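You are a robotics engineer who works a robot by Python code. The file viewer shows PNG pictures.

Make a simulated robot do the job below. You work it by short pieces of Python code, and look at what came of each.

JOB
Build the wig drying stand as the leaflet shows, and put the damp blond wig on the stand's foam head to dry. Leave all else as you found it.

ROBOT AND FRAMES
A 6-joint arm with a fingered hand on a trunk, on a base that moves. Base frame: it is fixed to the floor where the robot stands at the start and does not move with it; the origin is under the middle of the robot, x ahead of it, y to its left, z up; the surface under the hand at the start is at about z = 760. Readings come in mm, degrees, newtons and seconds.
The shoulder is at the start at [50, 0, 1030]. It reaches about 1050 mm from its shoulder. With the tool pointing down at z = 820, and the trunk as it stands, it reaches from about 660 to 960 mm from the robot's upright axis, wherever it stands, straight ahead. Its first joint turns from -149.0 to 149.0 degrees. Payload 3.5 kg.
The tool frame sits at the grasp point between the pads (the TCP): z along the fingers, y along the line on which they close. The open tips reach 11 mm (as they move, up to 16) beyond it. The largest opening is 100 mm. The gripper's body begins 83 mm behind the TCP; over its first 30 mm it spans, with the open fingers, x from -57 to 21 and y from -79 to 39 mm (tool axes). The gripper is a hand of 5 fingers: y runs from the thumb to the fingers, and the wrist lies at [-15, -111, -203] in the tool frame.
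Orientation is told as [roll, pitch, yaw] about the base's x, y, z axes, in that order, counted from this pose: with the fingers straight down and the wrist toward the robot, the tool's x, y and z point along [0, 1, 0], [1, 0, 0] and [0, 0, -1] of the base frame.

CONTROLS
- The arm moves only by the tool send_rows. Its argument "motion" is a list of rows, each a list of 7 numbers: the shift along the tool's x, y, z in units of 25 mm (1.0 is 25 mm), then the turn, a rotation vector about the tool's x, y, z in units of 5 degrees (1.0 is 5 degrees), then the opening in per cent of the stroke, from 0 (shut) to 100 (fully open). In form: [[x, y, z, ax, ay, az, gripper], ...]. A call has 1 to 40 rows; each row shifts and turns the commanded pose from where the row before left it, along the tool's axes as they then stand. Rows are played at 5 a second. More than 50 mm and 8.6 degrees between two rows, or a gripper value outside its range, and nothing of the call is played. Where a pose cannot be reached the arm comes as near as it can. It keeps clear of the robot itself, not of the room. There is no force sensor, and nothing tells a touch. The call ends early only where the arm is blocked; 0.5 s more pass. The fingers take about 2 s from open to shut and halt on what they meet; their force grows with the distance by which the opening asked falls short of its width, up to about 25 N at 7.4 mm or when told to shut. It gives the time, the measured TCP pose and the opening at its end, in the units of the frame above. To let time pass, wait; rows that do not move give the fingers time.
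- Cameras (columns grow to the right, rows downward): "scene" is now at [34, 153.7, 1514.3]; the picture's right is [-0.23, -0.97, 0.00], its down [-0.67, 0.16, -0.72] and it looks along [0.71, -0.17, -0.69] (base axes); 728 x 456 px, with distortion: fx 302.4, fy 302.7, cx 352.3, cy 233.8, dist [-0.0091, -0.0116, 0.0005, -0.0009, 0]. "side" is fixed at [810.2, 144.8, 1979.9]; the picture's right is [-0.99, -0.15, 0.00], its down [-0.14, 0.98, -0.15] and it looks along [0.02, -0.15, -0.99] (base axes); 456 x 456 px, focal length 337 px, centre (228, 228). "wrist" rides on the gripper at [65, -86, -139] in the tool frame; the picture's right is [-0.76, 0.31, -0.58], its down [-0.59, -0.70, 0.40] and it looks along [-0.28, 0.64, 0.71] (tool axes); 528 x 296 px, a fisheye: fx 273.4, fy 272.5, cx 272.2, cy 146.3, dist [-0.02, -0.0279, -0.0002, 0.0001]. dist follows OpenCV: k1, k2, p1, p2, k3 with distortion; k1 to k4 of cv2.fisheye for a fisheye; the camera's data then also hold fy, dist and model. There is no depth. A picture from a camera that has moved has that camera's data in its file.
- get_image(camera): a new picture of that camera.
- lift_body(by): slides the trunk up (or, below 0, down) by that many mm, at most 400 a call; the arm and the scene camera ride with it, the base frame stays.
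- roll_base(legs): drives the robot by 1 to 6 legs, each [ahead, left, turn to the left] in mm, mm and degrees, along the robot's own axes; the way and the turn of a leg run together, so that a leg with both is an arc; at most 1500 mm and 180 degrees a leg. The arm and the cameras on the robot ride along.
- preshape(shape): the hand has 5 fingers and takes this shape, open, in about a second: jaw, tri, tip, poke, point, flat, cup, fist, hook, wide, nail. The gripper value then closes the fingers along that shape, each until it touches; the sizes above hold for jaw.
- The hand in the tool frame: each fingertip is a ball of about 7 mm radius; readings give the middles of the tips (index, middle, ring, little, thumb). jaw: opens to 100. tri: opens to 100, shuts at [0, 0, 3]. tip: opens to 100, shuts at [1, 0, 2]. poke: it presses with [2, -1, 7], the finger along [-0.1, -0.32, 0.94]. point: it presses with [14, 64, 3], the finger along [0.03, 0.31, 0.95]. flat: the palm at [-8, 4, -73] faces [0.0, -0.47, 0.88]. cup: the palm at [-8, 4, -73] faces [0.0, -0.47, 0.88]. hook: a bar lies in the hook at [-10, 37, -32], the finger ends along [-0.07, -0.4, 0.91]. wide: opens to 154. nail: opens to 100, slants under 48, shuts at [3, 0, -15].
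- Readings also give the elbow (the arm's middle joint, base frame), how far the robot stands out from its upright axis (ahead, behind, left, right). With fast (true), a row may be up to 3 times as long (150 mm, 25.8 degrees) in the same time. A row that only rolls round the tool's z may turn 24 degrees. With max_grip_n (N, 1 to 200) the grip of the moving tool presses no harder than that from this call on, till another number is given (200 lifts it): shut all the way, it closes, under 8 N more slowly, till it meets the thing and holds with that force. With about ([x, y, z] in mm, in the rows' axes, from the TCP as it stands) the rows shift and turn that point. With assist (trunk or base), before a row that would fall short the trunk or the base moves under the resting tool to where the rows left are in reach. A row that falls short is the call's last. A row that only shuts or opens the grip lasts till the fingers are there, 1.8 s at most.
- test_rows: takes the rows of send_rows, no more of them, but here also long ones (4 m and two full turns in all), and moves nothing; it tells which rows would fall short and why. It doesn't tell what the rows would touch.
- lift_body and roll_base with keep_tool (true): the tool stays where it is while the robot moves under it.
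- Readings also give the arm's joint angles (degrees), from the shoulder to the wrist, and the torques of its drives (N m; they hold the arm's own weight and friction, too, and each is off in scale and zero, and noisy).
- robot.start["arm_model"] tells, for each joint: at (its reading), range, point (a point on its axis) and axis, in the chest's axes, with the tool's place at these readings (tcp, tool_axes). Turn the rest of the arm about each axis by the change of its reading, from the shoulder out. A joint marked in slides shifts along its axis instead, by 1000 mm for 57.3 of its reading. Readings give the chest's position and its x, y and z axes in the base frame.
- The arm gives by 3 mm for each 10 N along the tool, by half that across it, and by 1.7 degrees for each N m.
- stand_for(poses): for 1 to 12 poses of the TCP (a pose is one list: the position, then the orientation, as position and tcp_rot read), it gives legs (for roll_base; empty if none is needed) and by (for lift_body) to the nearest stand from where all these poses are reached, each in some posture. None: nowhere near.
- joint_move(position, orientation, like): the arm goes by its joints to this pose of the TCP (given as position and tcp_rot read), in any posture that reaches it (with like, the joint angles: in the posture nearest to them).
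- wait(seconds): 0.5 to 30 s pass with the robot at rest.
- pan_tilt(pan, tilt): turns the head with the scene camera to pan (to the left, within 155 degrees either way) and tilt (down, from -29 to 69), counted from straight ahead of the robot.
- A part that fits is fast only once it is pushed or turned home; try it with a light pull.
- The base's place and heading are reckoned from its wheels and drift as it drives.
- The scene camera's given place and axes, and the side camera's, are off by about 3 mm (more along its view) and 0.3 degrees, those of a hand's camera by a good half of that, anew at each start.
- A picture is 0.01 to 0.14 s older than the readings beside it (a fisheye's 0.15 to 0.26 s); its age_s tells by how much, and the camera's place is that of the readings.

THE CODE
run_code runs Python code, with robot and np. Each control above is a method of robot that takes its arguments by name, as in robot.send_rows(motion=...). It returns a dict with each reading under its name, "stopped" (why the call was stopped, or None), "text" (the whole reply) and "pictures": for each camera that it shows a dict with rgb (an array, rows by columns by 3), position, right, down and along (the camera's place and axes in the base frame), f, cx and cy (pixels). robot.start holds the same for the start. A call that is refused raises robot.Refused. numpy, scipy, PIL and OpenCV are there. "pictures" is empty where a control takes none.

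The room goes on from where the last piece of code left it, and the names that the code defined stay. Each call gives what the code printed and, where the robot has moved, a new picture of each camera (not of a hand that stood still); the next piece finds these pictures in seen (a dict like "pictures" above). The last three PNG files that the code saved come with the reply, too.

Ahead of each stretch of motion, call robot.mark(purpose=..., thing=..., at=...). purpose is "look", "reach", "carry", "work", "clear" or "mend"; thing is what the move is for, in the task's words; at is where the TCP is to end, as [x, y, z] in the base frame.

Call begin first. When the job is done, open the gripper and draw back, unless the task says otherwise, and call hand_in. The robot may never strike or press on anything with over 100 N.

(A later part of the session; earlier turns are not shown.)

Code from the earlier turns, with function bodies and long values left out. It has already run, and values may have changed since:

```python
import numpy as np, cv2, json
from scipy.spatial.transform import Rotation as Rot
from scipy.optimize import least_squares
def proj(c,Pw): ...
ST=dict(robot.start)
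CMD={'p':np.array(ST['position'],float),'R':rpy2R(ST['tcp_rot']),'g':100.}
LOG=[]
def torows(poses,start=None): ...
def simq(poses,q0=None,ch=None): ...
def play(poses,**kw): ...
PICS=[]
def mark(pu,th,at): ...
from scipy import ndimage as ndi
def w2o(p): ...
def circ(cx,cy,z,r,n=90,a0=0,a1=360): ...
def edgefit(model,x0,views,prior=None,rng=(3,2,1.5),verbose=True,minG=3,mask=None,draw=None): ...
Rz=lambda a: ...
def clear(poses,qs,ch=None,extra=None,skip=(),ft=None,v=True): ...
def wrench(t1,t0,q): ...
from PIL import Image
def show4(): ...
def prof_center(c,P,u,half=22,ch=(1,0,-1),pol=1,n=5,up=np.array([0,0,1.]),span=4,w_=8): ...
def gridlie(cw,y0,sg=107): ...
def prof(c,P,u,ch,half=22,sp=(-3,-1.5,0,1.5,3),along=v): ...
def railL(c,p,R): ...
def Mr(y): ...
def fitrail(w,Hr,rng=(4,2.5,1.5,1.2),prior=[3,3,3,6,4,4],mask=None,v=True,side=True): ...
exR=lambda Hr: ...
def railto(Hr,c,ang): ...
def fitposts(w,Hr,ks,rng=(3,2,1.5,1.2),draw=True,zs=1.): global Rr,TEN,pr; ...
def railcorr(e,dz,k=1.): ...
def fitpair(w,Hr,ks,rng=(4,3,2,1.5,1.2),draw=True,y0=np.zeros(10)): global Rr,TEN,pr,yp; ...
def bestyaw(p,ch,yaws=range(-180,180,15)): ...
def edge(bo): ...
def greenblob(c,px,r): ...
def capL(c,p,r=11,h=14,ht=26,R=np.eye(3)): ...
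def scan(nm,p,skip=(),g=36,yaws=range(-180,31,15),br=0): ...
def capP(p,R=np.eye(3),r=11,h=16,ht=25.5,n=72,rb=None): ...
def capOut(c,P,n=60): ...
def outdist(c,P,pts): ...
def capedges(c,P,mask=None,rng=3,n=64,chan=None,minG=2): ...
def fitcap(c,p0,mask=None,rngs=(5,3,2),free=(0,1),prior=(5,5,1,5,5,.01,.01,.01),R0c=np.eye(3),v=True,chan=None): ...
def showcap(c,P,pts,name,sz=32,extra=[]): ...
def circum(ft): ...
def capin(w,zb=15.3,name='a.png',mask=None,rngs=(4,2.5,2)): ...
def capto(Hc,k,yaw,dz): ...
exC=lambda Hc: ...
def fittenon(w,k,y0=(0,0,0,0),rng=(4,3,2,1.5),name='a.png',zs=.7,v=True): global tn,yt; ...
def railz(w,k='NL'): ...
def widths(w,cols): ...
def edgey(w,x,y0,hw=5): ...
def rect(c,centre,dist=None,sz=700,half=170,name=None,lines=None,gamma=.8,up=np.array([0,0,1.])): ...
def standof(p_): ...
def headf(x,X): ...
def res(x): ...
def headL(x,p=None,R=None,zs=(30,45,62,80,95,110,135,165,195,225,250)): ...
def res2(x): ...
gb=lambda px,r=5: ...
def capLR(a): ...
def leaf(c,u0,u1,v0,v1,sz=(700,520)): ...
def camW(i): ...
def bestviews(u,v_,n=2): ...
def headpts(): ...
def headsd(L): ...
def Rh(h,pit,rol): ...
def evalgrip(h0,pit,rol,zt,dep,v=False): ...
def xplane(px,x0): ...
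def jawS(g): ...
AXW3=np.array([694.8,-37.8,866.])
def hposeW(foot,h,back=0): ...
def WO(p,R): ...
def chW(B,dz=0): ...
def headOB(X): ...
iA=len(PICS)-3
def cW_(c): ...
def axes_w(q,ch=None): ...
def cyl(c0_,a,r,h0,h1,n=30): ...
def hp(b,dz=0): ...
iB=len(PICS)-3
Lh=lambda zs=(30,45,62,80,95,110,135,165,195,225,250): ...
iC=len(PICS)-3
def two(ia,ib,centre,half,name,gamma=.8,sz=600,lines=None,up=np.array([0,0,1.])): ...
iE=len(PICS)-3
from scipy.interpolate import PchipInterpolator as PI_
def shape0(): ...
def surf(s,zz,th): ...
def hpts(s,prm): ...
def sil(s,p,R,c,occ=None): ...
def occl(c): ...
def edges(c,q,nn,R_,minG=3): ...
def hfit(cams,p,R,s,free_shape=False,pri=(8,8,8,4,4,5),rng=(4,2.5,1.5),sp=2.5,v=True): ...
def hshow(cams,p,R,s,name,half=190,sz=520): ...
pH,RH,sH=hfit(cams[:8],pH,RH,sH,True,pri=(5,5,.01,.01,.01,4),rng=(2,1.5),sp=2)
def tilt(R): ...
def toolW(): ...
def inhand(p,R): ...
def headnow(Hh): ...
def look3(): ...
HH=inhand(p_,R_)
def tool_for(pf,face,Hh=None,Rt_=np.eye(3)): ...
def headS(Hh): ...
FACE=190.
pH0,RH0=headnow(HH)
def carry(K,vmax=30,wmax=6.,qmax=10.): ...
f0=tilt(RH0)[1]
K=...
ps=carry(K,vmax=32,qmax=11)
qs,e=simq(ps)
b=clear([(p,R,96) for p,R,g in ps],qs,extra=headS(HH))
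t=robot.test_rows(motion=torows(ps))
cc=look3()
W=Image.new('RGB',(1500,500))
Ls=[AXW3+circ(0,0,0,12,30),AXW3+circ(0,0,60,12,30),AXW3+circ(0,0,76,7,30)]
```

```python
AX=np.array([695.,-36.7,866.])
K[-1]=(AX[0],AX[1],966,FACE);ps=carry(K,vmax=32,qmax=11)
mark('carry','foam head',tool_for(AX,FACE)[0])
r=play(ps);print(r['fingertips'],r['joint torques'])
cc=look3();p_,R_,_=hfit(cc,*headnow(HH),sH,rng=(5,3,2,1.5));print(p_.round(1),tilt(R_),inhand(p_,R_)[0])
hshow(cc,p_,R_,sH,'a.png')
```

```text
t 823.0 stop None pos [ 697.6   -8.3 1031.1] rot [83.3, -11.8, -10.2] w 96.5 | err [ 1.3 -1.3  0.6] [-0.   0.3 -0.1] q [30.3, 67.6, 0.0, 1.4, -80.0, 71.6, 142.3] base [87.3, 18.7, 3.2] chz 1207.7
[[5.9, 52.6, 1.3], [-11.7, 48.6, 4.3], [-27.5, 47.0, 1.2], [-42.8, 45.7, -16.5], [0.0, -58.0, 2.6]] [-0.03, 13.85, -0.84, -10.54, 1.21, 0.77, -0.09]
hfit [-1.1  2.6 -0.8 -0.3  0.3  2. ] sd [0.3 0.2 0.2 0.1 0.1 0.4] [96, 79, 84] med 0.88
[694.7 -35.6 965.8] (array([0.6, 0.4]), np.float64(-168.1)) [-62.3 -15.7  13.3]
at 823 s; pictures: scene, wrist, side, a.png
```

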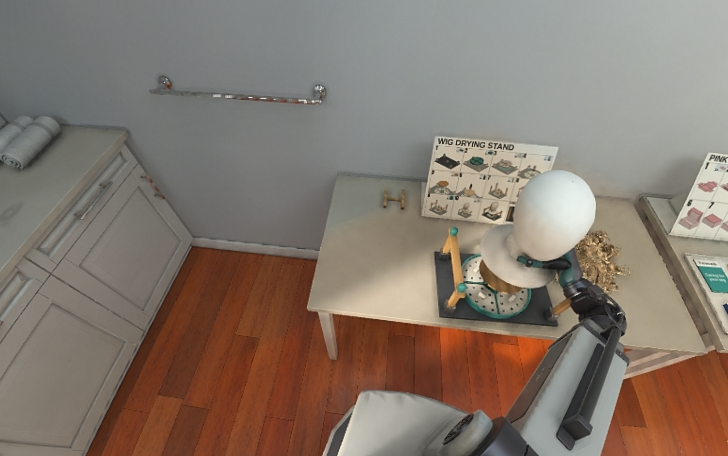

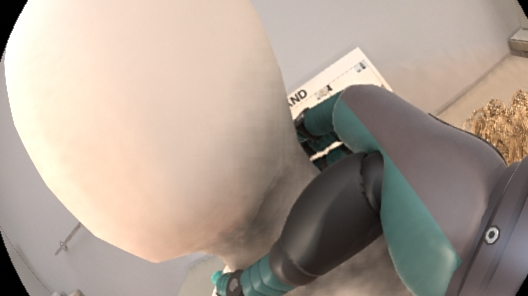

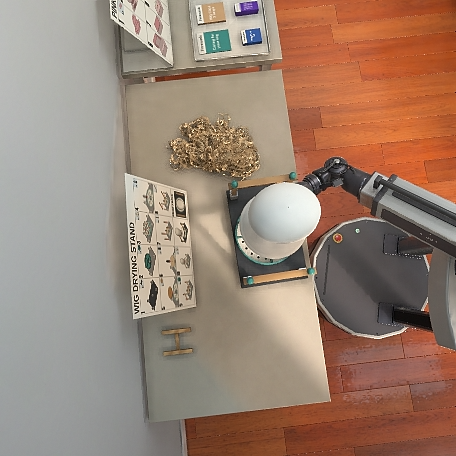

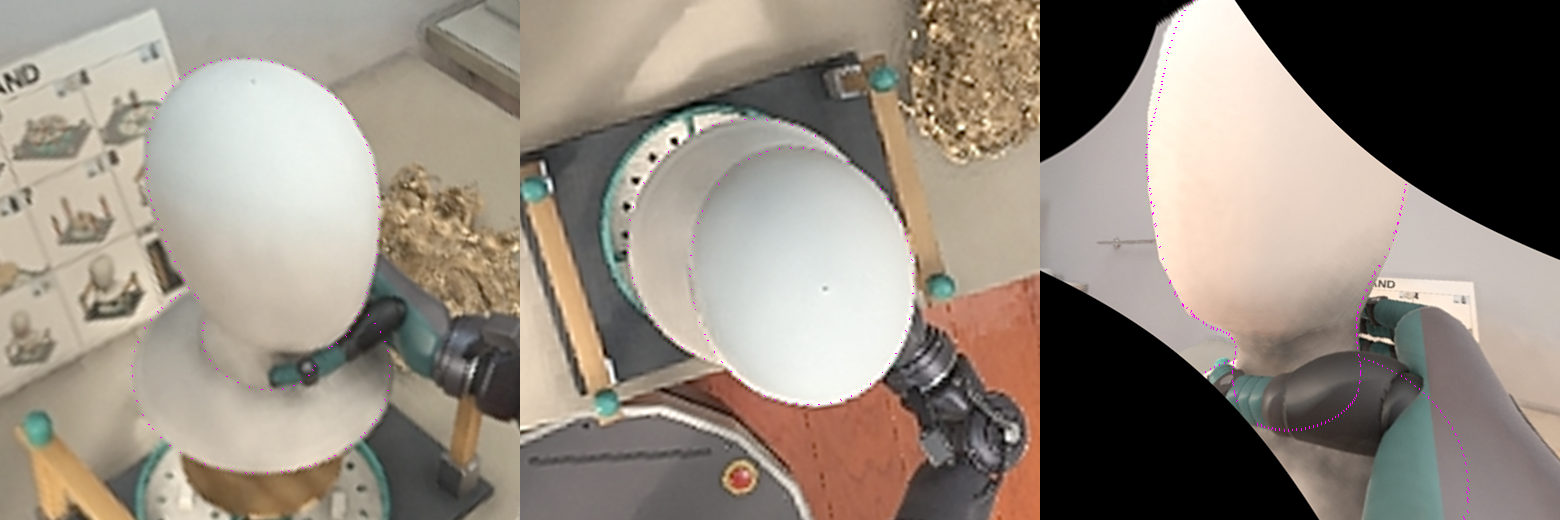

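```python
p2,R2,_=hfit(cc[:2],p_,R_,sH,rng=(2,1.5));print(p2.round(1),tilt(R2))
HH2=inhand((p_+p2)/2,R_)
d=w2o(AX)-w2o(np.r_[((p_+p2)/2)[:2],866]);print(d)
tq0=np.array(ST['joint torques'])
P0=CMD['p'].copy()
r=play([(P0+np.r_[d[:2]*min(1,z/12),-z],CMD['R'],0) for z in (5,14,23,30,36,40)]);print(r['fingertips'],r['joint torques'])
print('wrench',wrench(r['joint torques'],tq0,r['joint angles']).round(1))
cc=look3();p_,R_,_=hfit(cc,*headnow(HH2),sH,rng=(4,2.5,1.5));print(p_.round(1),tilt(R_),inhand(p_,R_)[0],HH2[0])
hshow(cc,p_,R_,sH,'a.png')
```

```text
hfit [-0.3  0.1  0.  -0.2  0.3  1.3] sd [0.3 0.2 0.3 0.1 0.1 0.7] [101, 82] med 1.04
[694.4 -35.5 965.9] (array([0.8, 0.6]), np.float64(-166.7))
[ 0.5 -1.1  0. ]
t 824.6 stop None pos [697.   -7.9 990.8] rot [83.3, -11.9, -10.2] w 96.4 | err [0.2 0.2 0.3] [-0.1  0.2 -0.1] q [30.5, 63.5, 0.0, 2.4, -78.7, 72.5, 138.0] base [87.3, 18.7, 3.2] chz 1207.7
[[5.9, 52.6, 1.3], [-11.7, 48.6, 4.3], [-27.2, 47.4, 1.3], [-43.7, 55.2, -21.3], [0.0, -58.0, 2.6]] [0.11, 13.15, -0.89, -12.63, 1.15, 0.69, -0.09]
wrench [ 2.3 -0.9  0.2  0.  -0.1  0.6]
hfit [-0.4 -2.  -0.5 -0.6  0.3  1.5] sd [0.3 0.3 0.2 0.1 0.1 0.5] [98, 74, 83] med 0.97
[693.7 -37.1 925.1] (array([0.7, 1. ]), np.float64(-166.5)) [-62.9 -15.9  11.3] [-62.2 -15.9  13.2]
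at 825 s; pictures: scene, wrist, side, a.png
```

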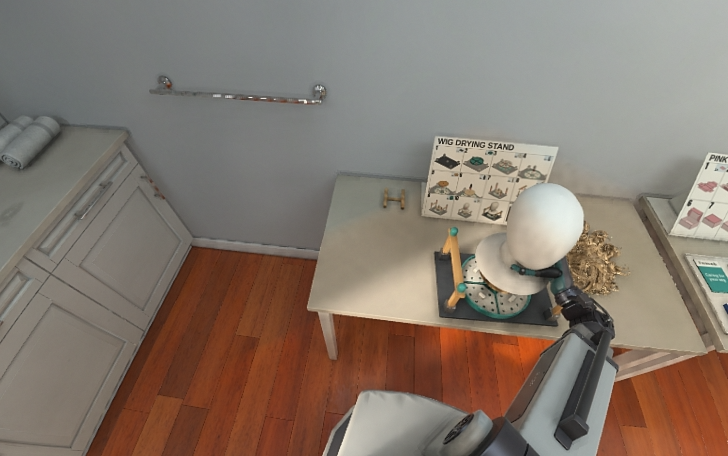

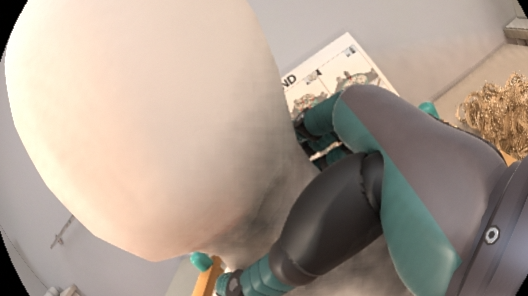

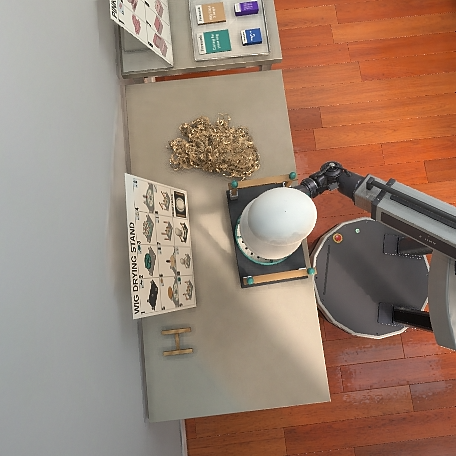

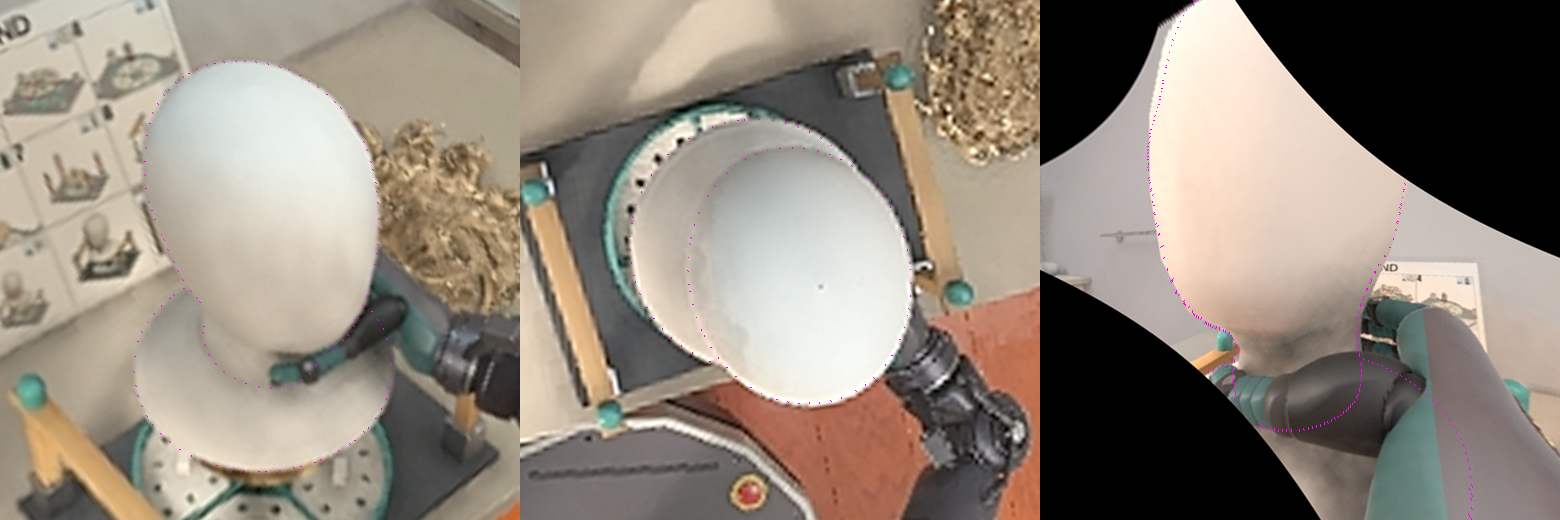

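```python
tq0=np.array(ST['joint torques'])
P0=CMD['p'].copy()
ps=[(P0+[0.4,0,-z],CMD['R'],0) for z in (4,12,22,32,41,48,52)]
qs,e=simq(ps);clear([(p,R,96) for p,R,g in ps],qs)
r=play(ps);print(r['fingertips'],r['joint torques'])
print('wrench',wrench(r['joint torques'],tq0,r['joint angles']).round(1))
cc=look3();p_,R_,_=hfit(cc,*headnow(HH2),sH,rng=(4,2.5,1.5));print(p_.round(1),tilt(R_),inhand(p_,R_)[0],HH2[0])
hshow(cc,p_,R_,sH,'a.png')
```

```text
clear {'disc': (25, 6, 20), 'spike': (25, 2, 19), 'postNR': (23, 6, 5), 'railR': (18, 6, 6), 'capNR': (23, 3, 5)}
t 826.2 stop None pos [696.2 -10.1 939.6] rot [83.4, -11.9, -10.2] w 93.3 | err [-1.  -2.   1.1] [ 0.   0.2 -0.1] q [30.5, 58.6, 0.0, 3.8, -77.2, 73.6, 133.0] base [87.3, 18.7, 3.2] chz 1207.7
[[5.9, 52.6, 1.3], [-11.4, 49.5, 4.1], [-27.2, 47.4, 1.3], [-43.7, 55.2, -21.3], [-0.3, -57.2, 3.5]] [0.86, 13.92, -0.8, -13.98, 1.04, 0.69, -0.08]
wrench [ 1.1  1.4 -2.   0.4 -0.4 -0.1]
hfit [ 0.3  1.5 -0.   0.5 -0.1  4.3] sd [0.3 0.3 0.2 0.1 0.1 0.5] [90, 73, 80] med 0.91
[693.5 -35.7 874.4] (array([ 0.4, -0.1]), np.float64(-163.7)) [-62.  -15.9  14.7] [-62.2 -15.9  13.2]
at 826 s; pictures: scene, wrist, side, a.png
```

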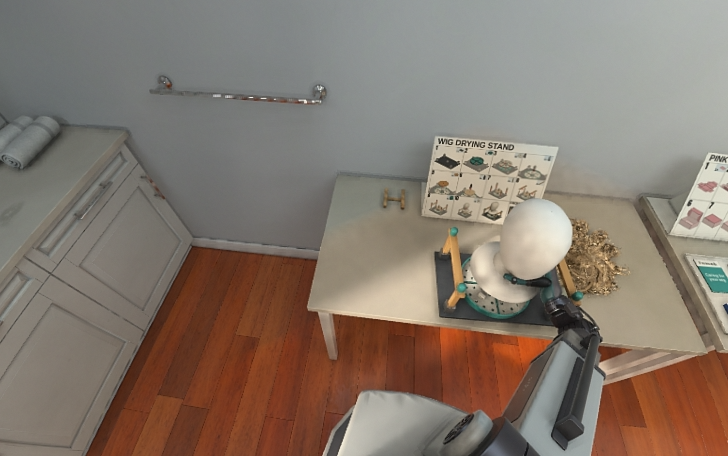

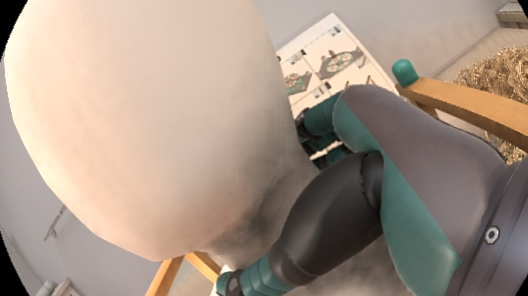

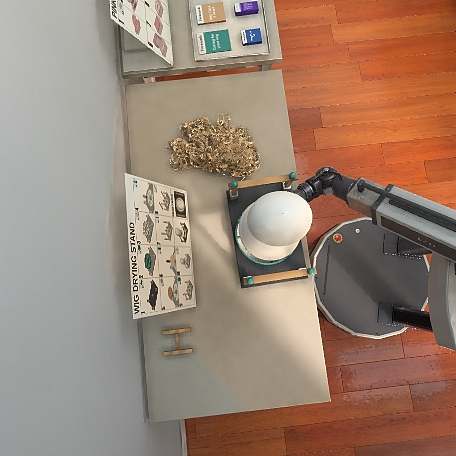

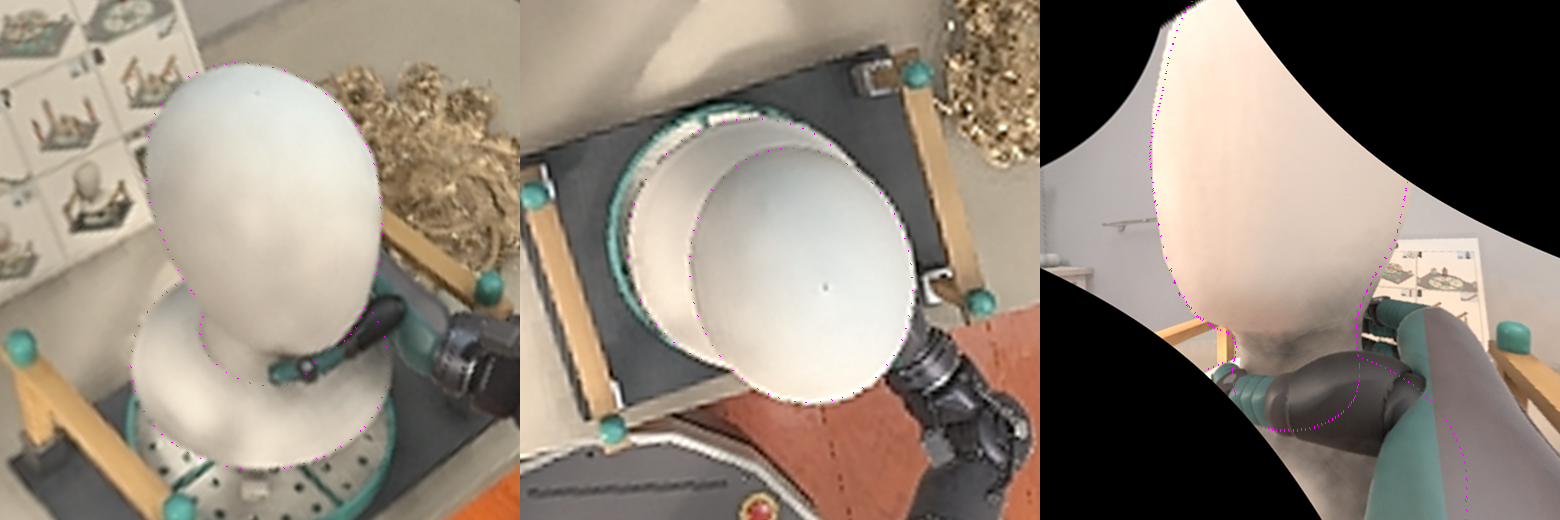

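```python
tq0=np.array(ST['joint torques'])
P0=CMD['p'].copy();mark('work','foam head',P0-[0,0,10])
r=play([(P0+[0.5,0.5,-z],CMD['R'],0) for z in (3,6,8.5,10.5)]);print(r['fingertips'],r['joint torques'])
print('wrench',wrench(r['joint torques'],tq0,r['joint angles']).round(1))
cc=look3();p_,R_,_=hfit(cc,*headnow(HH2),sH,rng=(4,2.5,1.5));print(p_.round(1),tilt(R_),inhand(p_,R_)[0],HH2[0])
n=len(PICS);a=PICS[n-4]['rgb'].astype(int);b=PICS[n-1]['rgb'].astype(int)
Image.fromarray(np.clip(128+(b-a)*3,0,255).astype(np.uint8)).resize((1056,592)).save('a.png')
```

```text
t 827.3 stop None pos [696.2  -9.6 930.7] rot [83.5, -12.2, -10.3] w 93.0 | err [-1.5 -2.   2.7] [ 0.1 -0.1 -0.2] q [30.5, 57.8, 0.0, 4.1, -76.9, 73.9, 132.1] base [87.3, 18.7, 3.2] chz 1207.9
[[5.9, 52.6, 1.3], [-11.3, 50.4, 4.1], [-27.2, 47.4, 1.3], [-43.7, 55.2, -21.3], [2.6, -57.2, 3.6]] [0.83, 9.93, -0.81, -10.58, -0.09, -0.12, -0.28]
wrench [ 0.5 -0.5  7.5 -0.3  0.2  0.2]
hfit [-0.4  1.1  2.9  0.7  0.5  4. ] sd [0.3 0.3 0.2 0.1 0.1 0.5] [87, 72, 102] med 0.99
[693.2 -35.6 868.4] (array([ 0.6, -0.4]), np.float64(-164.1)) [-59.1 -16.   13.8] [-62.2 -15.9  13.2]
at 827 s; pictures: scene, wrist, side, a.png
```

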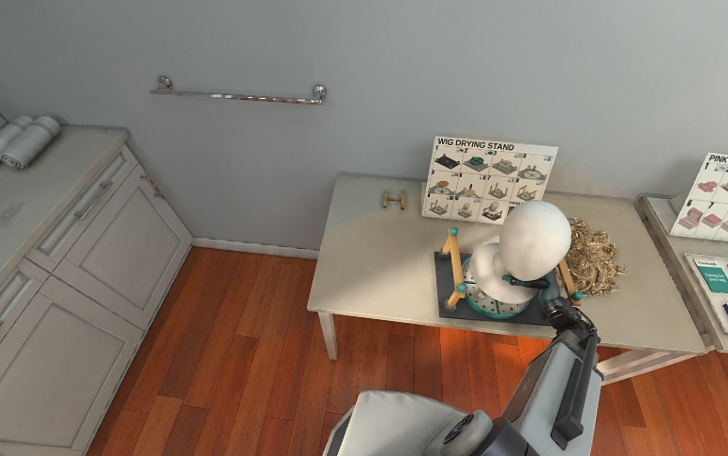

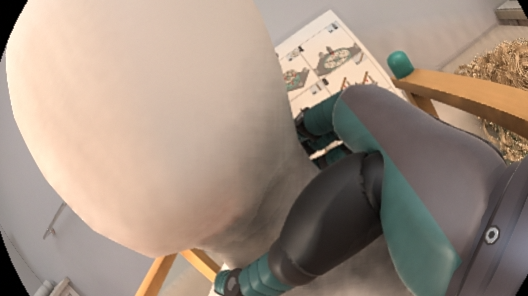

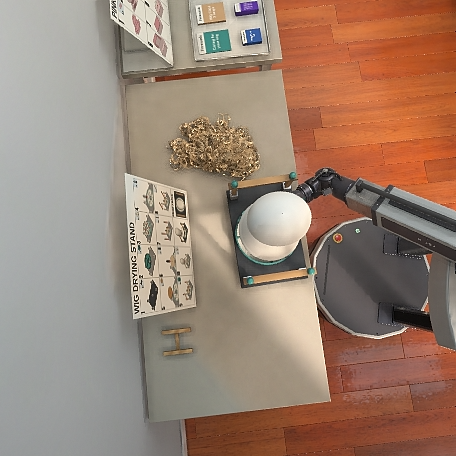

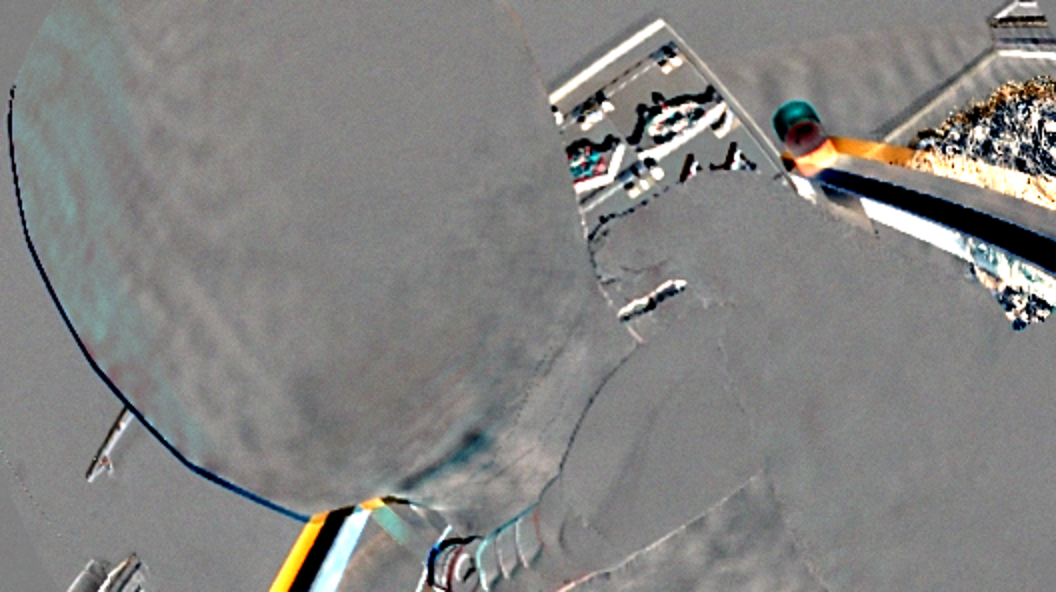

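```python
for L_ in LOG:
    if 735<L_.get('time_s',0)<798 and 'joint torques' in L_:print(L_['time_s'],L_['position'],L_['gripper_width'],L_['joint torques'][:4])
p2,R2,_=hfit(cc[:2],p_,R_,sH,rng=(2,1.5));print(p2.round(1),tilt(R2))
# top dimple
for i,top in ((iA,pH+[0,0,275]),(len(PICS)-3,p_+[0,0,275])):
    W=Image.new('RGB',(800,400))
    for k in (0,1):W.paste(rect(cW_(PICS[i+k]),top,sz=400,half=40,gamma=2.5,up=np.array([1.,0,0])),(400*k,0))
    W.save('d%d.png'%(i==iA))
```

```text
735.7 [741.6, 169.8, 946.6] 12.3 [0.15, 17.49, -0.85, -3.21]
737.2 [738.8, 169.3, 934.8] 12.3 [0.35, 18.11, -0.88, -3.16]
738.7 [739.9, 168.8, 928.5] 9.2 [0.18, 13.55, -0.83, -0.9]
739.8 [741.5, 169.1, 937.2] 10.3 [-0.13, 19.42, -0.91, -2.04]
741.1 [742.0, 169.1, 928.1] 10.3 [-0.35, 13.29, -0.91, -1.23]
741.8 [742.3, 167.8, 930.7] 10.1 [-0.3, 17.0, -0.93, -1.87]
743.6 [742.3, 168.2, 930.4] 38.1 [0.31, 17.79, -0.85, -3.51]
748.4 [914.6, 623.6, 777.2] 35.6 [0.24, 20.39, -0.85, -7.9]
749.1 [918.6, 624.1, 776.8] 32.2 [0.44, 20.22, -0.86, -8.2]
750.2 [918.5, 624.1, 776.9] 16.5 [0.35, 20.03, -0.91, -8.13]
751.7 [910.0, 615.9, 831.8] 14.7 [0.09, 19.89, -0.88, -6.35]
757.2 [666.6, -185.5, 959.5] 14.1 [0.26, 19.68, -0.87, -2.7]
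758.3 [664.5, -185.5, 952.1] 14.1 [0.11, 19.84, -0.82, -2.82]
759.6 [662.9, -186.7, 939.1] 12.6 [0.31, 19.83, -0.87, -2.91]
760.9 [663.1, -185.9, 933.9] 12.7 [-0.1, 8.5, -0.86, -1.58]
762.0 [661.8, -187.2, 939.1] 10.1 [0.86, 22.12, -0.84, -3.38]
763.1 [663.0, -186.1, 933.1] 10.8 [-0.4, 9.79, -0.9, -2.34]
763.8 [663.5, -185.8, 935.6] 10.8 [0.09, 15.81, -0.84, -3.34]
765.7 [663.4, -186.9, 933.6] 37.0 [0.32, 19.73, -0.81, -3.35]
768.7 [774.7, 113.9, 1029.4] 37.3 [0.44, 17.58, -0.82, 0.48]
773.2 [1035.4, -660.2, 1029.5] 37.3 [0.38, 17.67, -0.92, 0.12]
777.9 [1199.5, -332.0, 820.4] 38.0 [0.47, 20.4, -0.84, -7.01]
779.3 [1204.4, -330.3, 774.6] 35.7 [0.24, 20.41, -0.84, -8.33]
781.0 [1204.7, -330.7, 775.1] 14.8 [0.2, 20.16, -0.9, -8.29]
782.3 [1188.9, -328.6, 827.2] 14.4 [0.76, 20.12, -0.91, -6.11]
785.6 [836.4, -121.7, 956.3] 13.5 [0.7, 14.76, -0.89, -3.3]
786.6 [841.0, -118.6, 949.0] 16.1 [0.27, 14.71, -0.82, -3.68]
788.1 [841.0, -121.1, 939.4] 15.9 [0.63, 10.61, -0.77, -2.98]
789.0 [839.5, -120.9, 939.9] 14.1 [0.02, 14.15, -0.92, -3.66]
790.2 [841.0, -120.4, 937.5] 14.1 [0.31, 14.46, -0.89, -3.92]
791.3 [841.3, -120.5, 931.0] 13.7 [-0.12, 13.32, -0.85, -3.53]
792.1 [839.9, -121.6, 928.9] 8.7 [0.63, 8.01, -0.88, -2.03]
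793.2 [841.3, -121.4, 935.6] 10.2 [-0.24, 15.63, -0.94, -3.18]
794.6 [840.4, -120.5, 929.0] 9.8 [0.03, 8.64, -0.93, -2.47]
795.1 [838.8, -122.2, 930.3] 9.7 [0.07, 12.32, -0.86, -4.02]
796.8 [839.0, -121.6, 927.5] 35.1 [0.3, 14.46, -0.84, -4.22]
hfit [-0.1  0.1 -0.2 -0.   0.3  0.9] sd [0.4 0.3 0.4 0.1 0.1 0.8] [87, 71] med 1.04
[693.1 -35.5 868.2] (array([ 0.9, -0.3]), np.float64(-163.2))
at 827 s; pictures: d1.png, d0.png
```

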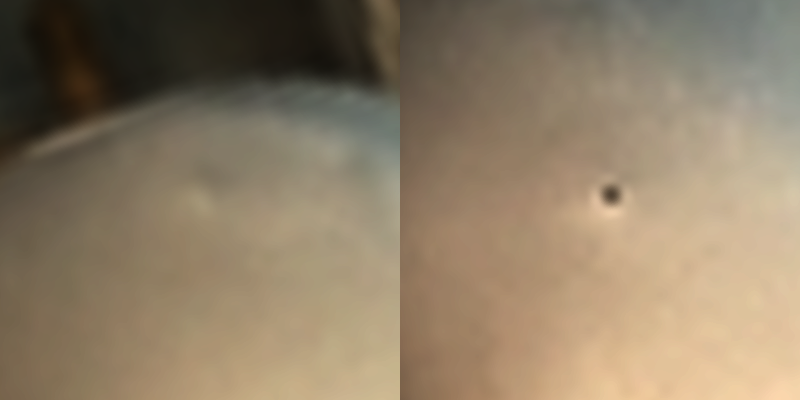

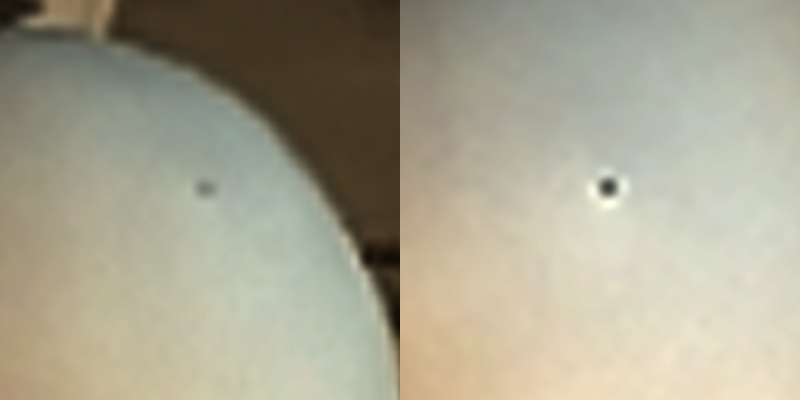

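```python
def dimple(c,P):
    g=c['rgb'].astype(float).mean(2);h=ndi.median_filter(g,5)-g;x,y=proj(c,[P])[0];x0,y0=int(round(x)),int(round(y));w=h[y0-3:y0+4,x0-3:x0+4];j,i=np.unravel_index(w.argmax(),w.shape);yy,xx=y0-3+j,x0-3+i
    ww=np.clip(h[yy-1:yy+2,xx-1:xx+2],0,None);return (xx+(ww.sum(0)@[-1,0,1])/ww.sum(),yy+(ww.sum(1)@[-1,0,1])/ww.sum()),w.max()
def topof(i,P):
    a,b=cW_(PICS[i]),cW_(PICS[i+1]);(pa,sa),(pb,sb)=dimple(a,P),dimple(b,P)
    r=least_squares(lambda X:np.r_[proj(a,[X])[0]-pa,proj(b,[X])[0]-pb],P);return r.x.round(1),r.fun.round(2),round(sa),round(sb)
for i in (iA,iB,iC,iE):print(i,topof(i,pH+[2,0,275]))
n=len(PICS)
for i,z in ((n-12,966),(n-9,925),(n-6,874),(n-3,868)):print(i,PICS[i]['st']['position'],topof(i,np.array([695,-36,z+275.])))
```

```text
316 (array([ 688.9,  286.3, 1041.8]), array([ 0.1,  0. , -0. ,  0.1]), 5, 64)
319 (array([ 688.3,  287.6, 1036.7]), array([ 0.3,  0.1, -0.1,  0.3]), 23, 65)
322 (array([ 692. ,  288.4, 1035.8]), array([ 0.5,  0.2, -0.1,  0.5]), 13, 14)
330 (array([ 697.9,  289.8, 1041. ]), array([-0.1, -0. ,  0. , -0.1]), 3, 6)
342 [697.6, -8.3, 1031.1] (array([ 697.6,  -31.2, 1242.1]), array([ 0.1,  0.1, -0.1,  0.2]), 32, 84)
345 [697.0, -7.9, 990.8] (array([ 695.7,  -36.1, 1200.9]), array([-1.8, -0.7,  0.8, -2.2]), 2, 76)
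348 [696.2, -10.1, 939.6] (array([ 695.2,  -35.2, 1151. ]), array([ 0.2,  0.1, -0.1,  0.2]), 20, 71)
351 [696.2, -9.6, 930.7] (array([ 695.8,  -36.7, 1144.2]), array([ 0.1,  0. , -0.1,  0.1]), 23, 91)
at 827 s; pictures: none, as the robot has not moved
```

```python
P0=CMD['p'].copy();mark('work','foam head',P0-[0,0,7])
r=play([(P0+[0,0,-z],CMD['R'],0) for z in (2.5,5,7.5)],max_grip_n=25);print(r['fingertips'],r['joint torques'])
print('wrench',wrench(r['joint torques'],tq0,r['joint angles']).round(1))
cc=look3();p_,R_,_=hfit(cc,p_,R_,sH,rng=(2.5,1.5));print(p_.round(1),tilt(R_),inhand(p_,R_)[0],HH2[0])
print(topof(len(PICS)-3,np.array([695,-36,1144.])))
two(len(PICS)-6,len(PICS)-3,AX+[0,0,100],200,'a.png',sz=700)
```

```text
t 828.3 stop None pos [697.1 -10.9 926.9] rot [83.7, -12.3, -10.4] w 92.0 | err [-0.6 -3.3  6.4] [ 0.2 -0.3 -0.2] q [30.5, 57.4, 0.0, 4.4, -76.5, 74.0, 131.5] base [87.3, 18.7, 3.2] chz 1209.5
[[8.3, 51.4, 1.3], [-8.8, 49.9, 4.7], [-27.2, 47.4, 1.3], [-43.5, 55.3, -21.9], [6.0, -56.0, 3.4]] [-0.56, 4.97, -0.81, -4.34, -2.16, -1.57, -0.44]
wrench [-1.9 -2.5 17.1 -0.2 -0.2  0.1]
hfit [ 0.1  0.1 -0.4  0.  -0.  -0.5] sd [0.3 0.3 0.2 0.1 0.1 0.5] [88, 72, 91] med 0.94
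[693.3 -35.4 868. ] (array([ 0.5, -0.4]), np.float64(-164.6)) [-55.5 -16.4  14.5] [-62.2 -15.9  13.2]
(array([ 695.5,  -36.4, 1133.8]), array([ 0.9,  0.3, -0.4,  1.1]), 2, 93)
at 828 s; pictures: scene, wrist, side, a.png
```

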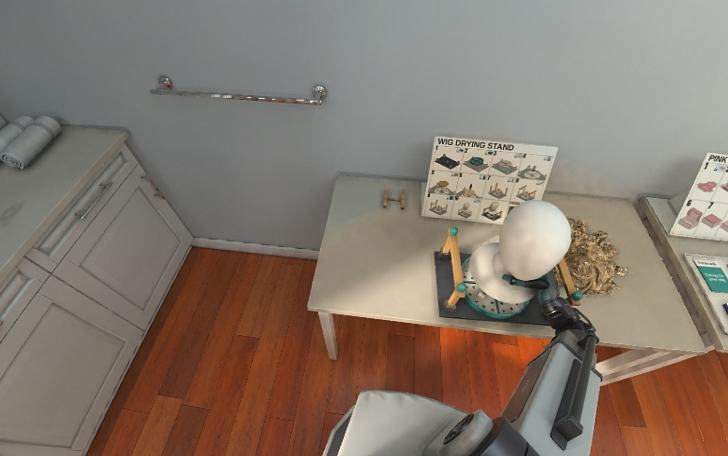

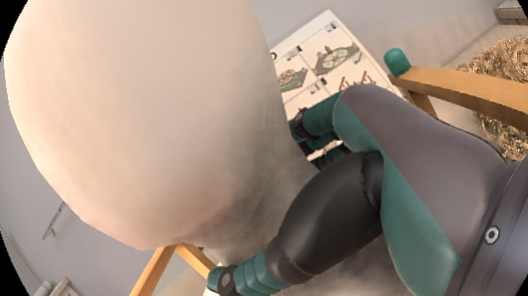

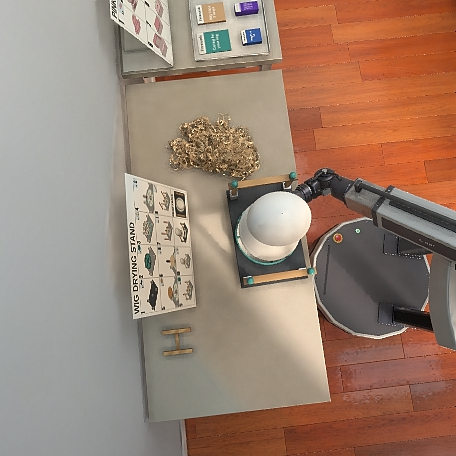

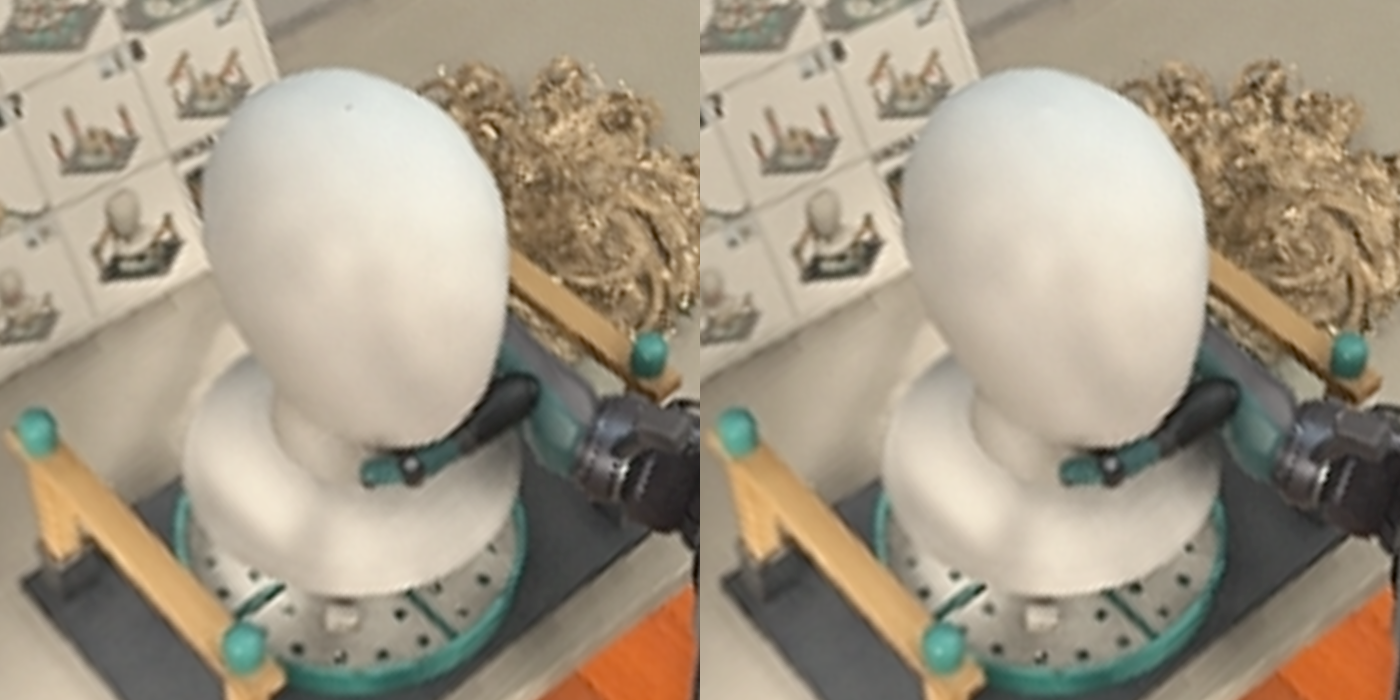

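```python
P0=CMD['p'].copy();print(P0);mark('work','foam head',P0+[0,0,18])
r=play([(P0+[0,0,z],CMD['R'],0) for z in (5,11,15,18)]);print(r['fingertips'],r['joint torques'])
print('wrench',wrench(r['joint torques'],tq0,r['joint angles']).round(1))
cc=look3();p_,R_,_=hfit(cc,p_+[0,0,2],R_,sH,rng=(3,2,1.5));print(p_.round(1),tilt(R_),inhand(p_,R_)[0],HH2[0])
print(topof(len(PICS)-3,np.array([695,-36,1146.])))
two(len(PICS)-6,len(PICS)-3,AX+[0,0,100],200,'a.png',sz=700)
```

```text
[697.7  -7.6 920.5]
t 829.5 stop None pos [696.6 -10.5 938.6] rot [83.3, -11.8, -10.3] w 92.2 | err [-1.1 -2.9  0.1] [-0.   0.3 -0.2] q [30.6, 58.7, 0.0, 3.8, -77.4, 73.6, 133.1] base [87.3, 18.7, 3.2] chz 1209.0
[[6.4, 50.9, 1.2], [-11.4, 49.3, 3.7], [-27.3, 46.8, 0.6], [-43.4, 55.3, -21.9], [3.7, -56.3, 2.4]] [0.63, 13.75, -0.9, -14.11, 1.12, 0.92, -0.05]
wrench [ 0.2 -0.3  0.3 -0.2  0.2 -0.1]
hfit [ 2.  -0.8  6.1 -0.2 -0.6 -3.1] sd [0.3 0.3 0.2 0.1 0.1 0.5] [85, 67, 76] med 0.8
[695.2 -36.3 876.1] (array([-0.1, -0.1]), np.float64(-167.7)) [-59.6 -14.   14.7] [-62.2 -15.9  13.2]
(array([ 695.4,  -40.3, 1144.5]), array([-0.9, -0.3,  0.4, -1.1]), 2, 4)
at 829 s; pictures: scene, wrist, side, a.png
```

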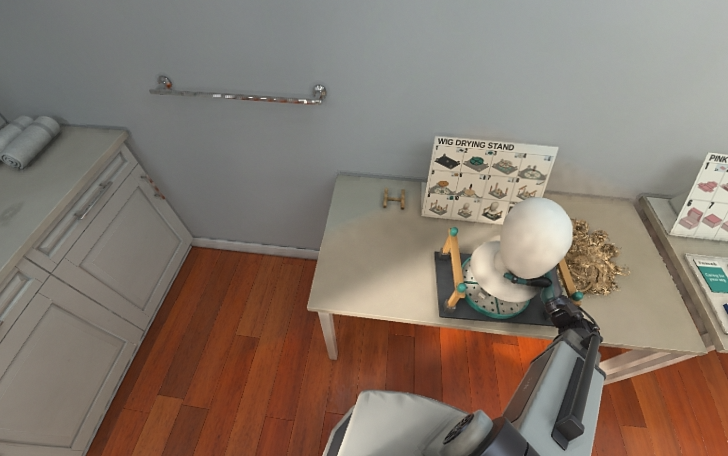

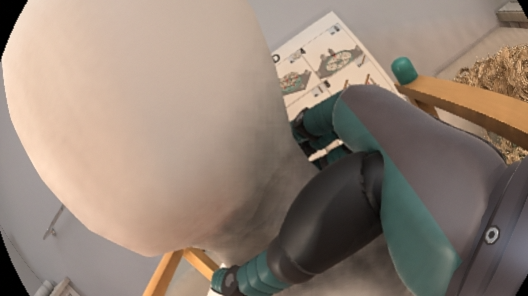

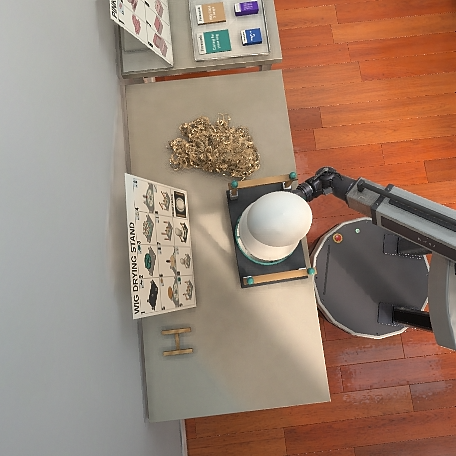

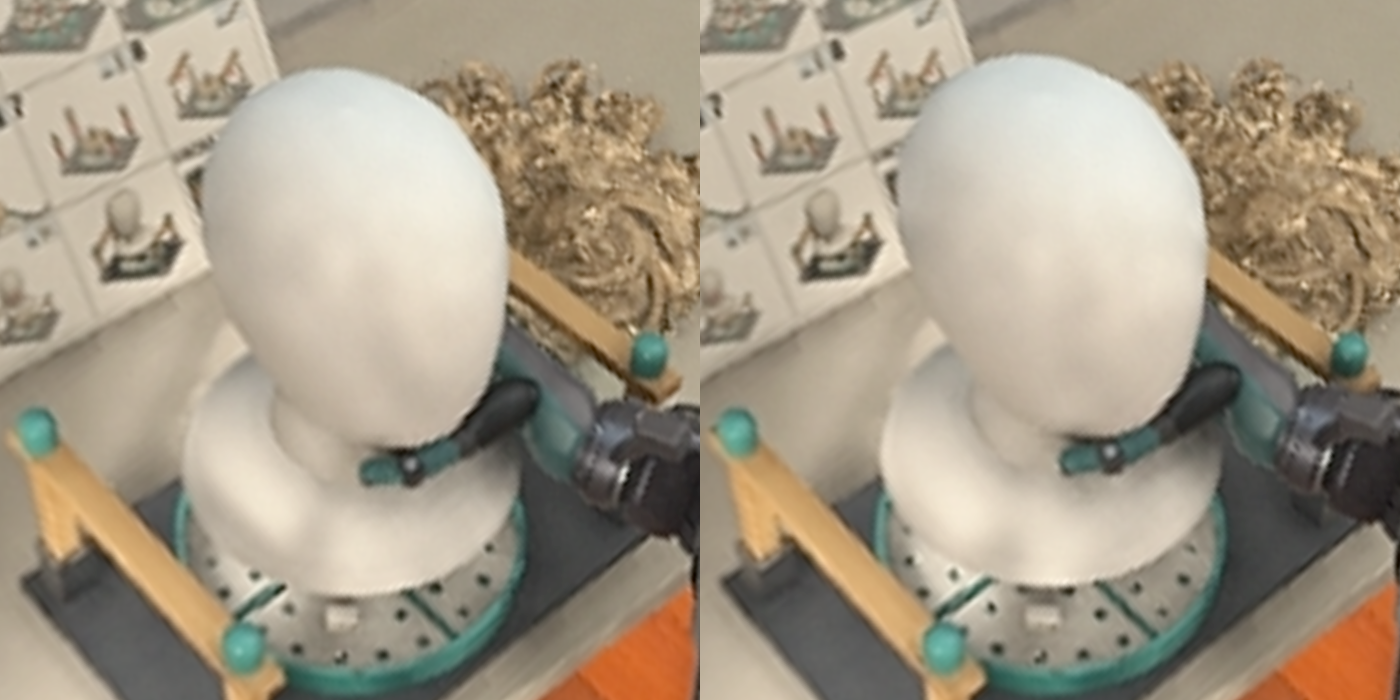

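```python
prev=None
for L_ in LOG:
    if 'joint torques' not in L_ or 'position' not in L_:continue
    t_=L_['time_s'];p=L_['position']
    if 150<t_<520 and 850<p[2]<960:
        print(t_,p,round(L_['tcp_rot'][2]),L_['gripper_width'],L_.get('shape'),L_['joint torques'][1],L_['joint torques'][3],L_['joint torques'][6],L_.get('stopped') or '')
```

```text
150.6 [483.2, 433.1, 850.3] -29 16.6 tip 14.76 0.43 0.03 
151.1 [484.1, 431.4, 850.5] -29 16.6 tip 15.05 0.51 -0.03 
166.4 [766.3, -8.0, 868.8] 50 31.2 tip 17.71 0.81 -0.06 
167.3 [766.2, -7.8, 868.5] 50 98.8 tri 18.11 0.88 -0.02 
169.6 [888.0, -111.3, 852.4] 18 52.8 tri 20.13 0.23 -0.04 
170.1 [887.9, -111.2, 852.4] 18 52.3 tri 20.32 0.01 -0.01 
175.9 [853.7, -97.2, 898.5] 18 19.0 tri 20.07 2.15 -0.03 
176.4 [853.9, -97.2, 898.2] 18 19.0 tri 20.19 2.17 -0.02 
178.9 [689.2, -25.5, 874.7] 18 19.0 tri 16.32 1.7 0.01 
179.4 [689.5, -25.2, 875.0] 18 19.0 tri 15.95 1.66 -0.01 
180.9 [688.0, -23.9, 856.8] 18 21.0 tri 16.36 -0.33 -0.02 
181.4 [688.0, -23.9, 856.9] 18 21.0 tri 16.01 -0.19 -0.03 
182.6 [688.1, -22.8, 853.0] 18 22.4 tri 1.08 0.95 -0.2 
183.1 [688.1, -22.7, 852.7] 18 22.4 tri 1.91 1.0 -0.17 
184.2 [689.2, -23.0, 854.6] 18 20.5 tri 19.75 4.45 -0.11 
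184.7 [689.2, -23.0, 854.6] 18 20.5 tri 19.48 4.1 -0.06 
185.2 [688.9, -22.9, 853.9] 18 20.1 tri 16.56 0.31 -0.1 
186.9 [688.5, -22.8, 854.4] 18 43.0 tri 15.2 0.77 -0.02 
187.4 [688.5, -22.8, 854.4] 18 42.6 tri 15.2 0.3 -0.02 
188.7 [689.8, -29.2, 851.1] 22 35.1 tri 15.87 0.48 -0.04 
190.0 [689.5, -28.8, 850.8] 22 20.8 tri 16.75 2.31 -0.04 
190.5 [690.0, -29.3, 851.0] 22 20.2 tri 16.05 0.56 -0.03 
199.0 [695.2, -26.1, 883.1] -100 4.8 tri 16.89 1.6 0.08 
199.5 [694.2, -28.3, 882.9] -100 3.3 tri 16.71 2.05 0.0 
201.2 [693.8, -28.1, 874.9] -100 5.3 tri 0.88 -1.05 -0.21 
201.7 [694.1, -28.2, 874.8] -100 6.8 tri 0.37 -1.8 -0.28 
203.1 [693.1, -26.9, 875.2] -100 3.3 tri 13.93 3.1 0.09 stopped in row 4: the arm was blocked; the commanded pose is now the measured one
203.6 [693.0, -26.0, 877.2] -100 1.3 tri 13.42 3.0 0.05 
207.7 [690.6, -29.8, 851.2] 77 57.0 tri 16.89 0.38 0.02 
208.2 [690.6, -29.9, 851.1] 77 56.1 tri 17.35 0.31 0.0 
335.0 [917.1, 425.2, 872.9] -45 153.3 wide 18.6 -5.42 0.02 
335.9 [917.6, 425.5, 873.1] -45 99.5 tri 18.89 -5.68 -0.02 
360.2 [917.3, 402.2, 867.7] 159 0.6 tri 17.95 -8.03 -0.03 
360.7 [917.3, 402.1, 867.6] 159 0.9 tri 17.49 -8.49 -0.08 
366.9 [650.3, 18.9, 915.6] -3 1.5 tri 15.08 -9.65 -0.11 
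367.4 [650.4, 18.6, 915.4] -2 1.5 tri 15.54 -10.05 -0.11 
368.8 [652.9, 18.6, 888.8] -11 0.1 tri 15.06 -11.25 -0.03 
369.3 [652.8, 18.6, 888.7] -11 0.4 tri 15.48 -11.1 -0.08 
371.1 [653.6, 20.1, 874.0] -26 0.4 tri 15.29 -11.68 -0.06 
371.6 [653.6, 20.1, 874.2] -26 0.4 tri 15.64 -11.26 -0.08 
373.0 [652.9, 20.1, 862.9] -26 0.4 tri 15.16 -11.96 -0.09 
373.5 [652.8, 20.2, 862.9] -26 0.4 tri 15.53 -11.78 -0.08 
376.8 [637.5, 50.2, 889.1] -26 19.9 tri 14.48 -10.91 -0.11 
377.3 [637.6, 50.0, 889.3] -26 19.9 tri 13.83 -10.8 -0.04 
383.8 [838.1, 309.0, 859.9] -95 49.2 tri 18.85 -6.02 -0.01 
384.3 [838.7, 309.8, 861.1] -95 49.2 tri 18.87 -5.95 -0.06 
394.0 [699.4, -18.0, 953.2] 42 10.9 tri 20.77 -2.52 -0.03 
394.5 [699.3, -18.0, 953.3] 42 10.9 tri 20.88 -2.35 -0.03 
396.0 [695.4, -19.0, 928.8] 42 12.1 tri 20.33 -3.27 0.02 
396.5 [695.6, -18.9, 928.7] 42 12.3 tri 20.97 -3.27 -0.02 
398.0 [693.1, -17.8, 917.8] 42 12.0 tri 20.55 -3.56 -0.03 
398.5 [693.0, -17.8, 917.8] 42 12.0 tri 20.61 -3.86 -0.01 
402.8 [701.2, -30.5, 914.6] -145 9.5 tri 12.53 -16.86 -0.56 
403.3 [701.2, -30.4, 914.7] -145 9.5 tri 12.6 -16.21 -0.58 
409.0 [699.7, -24.2, 911.4] 42 36.0 tri 21.16 -4.54 -0.02 
409.5 [699.6, -24.1, 911.5] 42 36.0 tri 20.69 -3.7 0.0 
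410.8 [696.5, -22.5, 910.5] 42 18.5 tri 21.01 -4.2 -0.02 
415.0 [699.6, -23.4, 911.1] -145 15.0 tri 16.98 -8.44 -0.16 
415.5 [699.6, -23.4, 911.1] -145 15.0 tri 17.13 -8.19 -0.21 
421.0 [698.3, -23.0, 910.2] 42 36.7 tri 21.09 -3.5 0.01 
421.5 [698.2, -23.0, 910.3] 42 37.4 tri 20.61 -3.62 0.0 
423.2 [698.5, -23.0, 910.2] 42 15.2 tri 22.4 -3.67 -0.02 
427.4 [699.5, -23.3, 911.0] -145 14.9 tri 16.43 -5.36 -0.14 
432.9 [698.1, -22.0, 910.3] 42 33.3 tri 20.52 -3.34 0.01 
433.4 [698.0, -22.0, 910.3] 42 35.3 tri 20.89 -3.72 0.01 
434.7 [697.9, -21.9, 910.1] 42 19.3 tri 21.04 -3.22 -0.05 
438.7 [700.7, -23.6, 908.4] -145 15.3 tri 15.59 -9.54 -0.26 
444.3 [699.5, -23.0, 907.8] 42 37.0 tri 20.3 -3.59 0.0 
444.8 [699.0, -22.7, 907.6] 42 38.0 tri 20.86 -3.66 0.0 
446.3 [699.1, -22.5, 907.6] 42 20.9 tri 20.49 -3.84 -0.04 
450.2 [700.1, -23.6, 906.8] -145 16.0 tri 17.94 -9.28 -0.24 
455.7 [698.7, -21.8, 905.9] 42 37.1 tri 20.61 -3.68 0.01 
456.2 [698.7, -21.9, 905.9] 41 37.7 tri 20.77 -3.83 0.0 
457.5 [699.4, -21.8, 904.8] 42 18.9 tri 20.68 -4.01 -0.03 
461.5 [697.5, -21.6, 904.7] -145 10.5 tri 18.35 -2.01 -0.04 
467.1 [698.6, -21.5, 904.8] 42 35.7 tri 21.02 -5.21 -0.01 
467.6 [698.4, -21.2, 904.8] 42 34.6 tri 20.62 -3.64 0.0 
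468.9 [698.2, -21.6, 904.7] 42 19.1 tri 20.64 -3.81 -0.05 
473.0 [698.5, -22.9, 905.1] -145 12.6 tri 16.56 -4.27 -0.2 
478.5 [699.3, -21.0, 903.4] 42 32.8 tri 20.26 -3.72 0.0 
479.0 [699.4, -21.1, 903.3] 42 35.5 tri 20.79 -3.82 -0.01 
480.3 [699.7, -20.8, 903.1] 42 21.1 tri 20.77 -4.0 -0.02 
484.4 [700.9, -25.0, 901.7] -145 9.8 tri 17.75 -8.07 -0.08 
484.9 [700.7, -24.7, 901.9] -144 10.7 tri 17.86 -7.73 -0.03 
488.0 [700.6, -21.6, 902.2] -95 34.9 tri 19.14 -4.55 0.01 
489.3 [700.2, -21.9, 902.0] -95 17.6 tri 18.6 -4.9 0.0 
491.6 [700.0, -24.0, 901.2] -144 12.0 tri 19.36 -5.72 0.12 
493.5 [700.5, -22.7, 901.6] -145 43.6 tri 20.34 -4.02 -0.02 
515.0 [735.6, 155.6, 954.8] 108 8.0 tri 18.48 -6.33 0.01 
515.5 [735.6, 155.5, 954.8] 109 8.0 tri 18.17 -6.46 -0.01 
516.8 [736.8, 154.9, 933.2] 108 7.1 tri 18.29 -8.01 0.0 
518.1 [737.2, 152.9, 930.7] 108 7.2 tri 17.15 -6.86 0.06 
519.2 [737.9, 151.9, 926.3] 108 6.8 tri 18.16 -7.89 -0.02
at 829 s; pictures: none, as the robot has not moved
```

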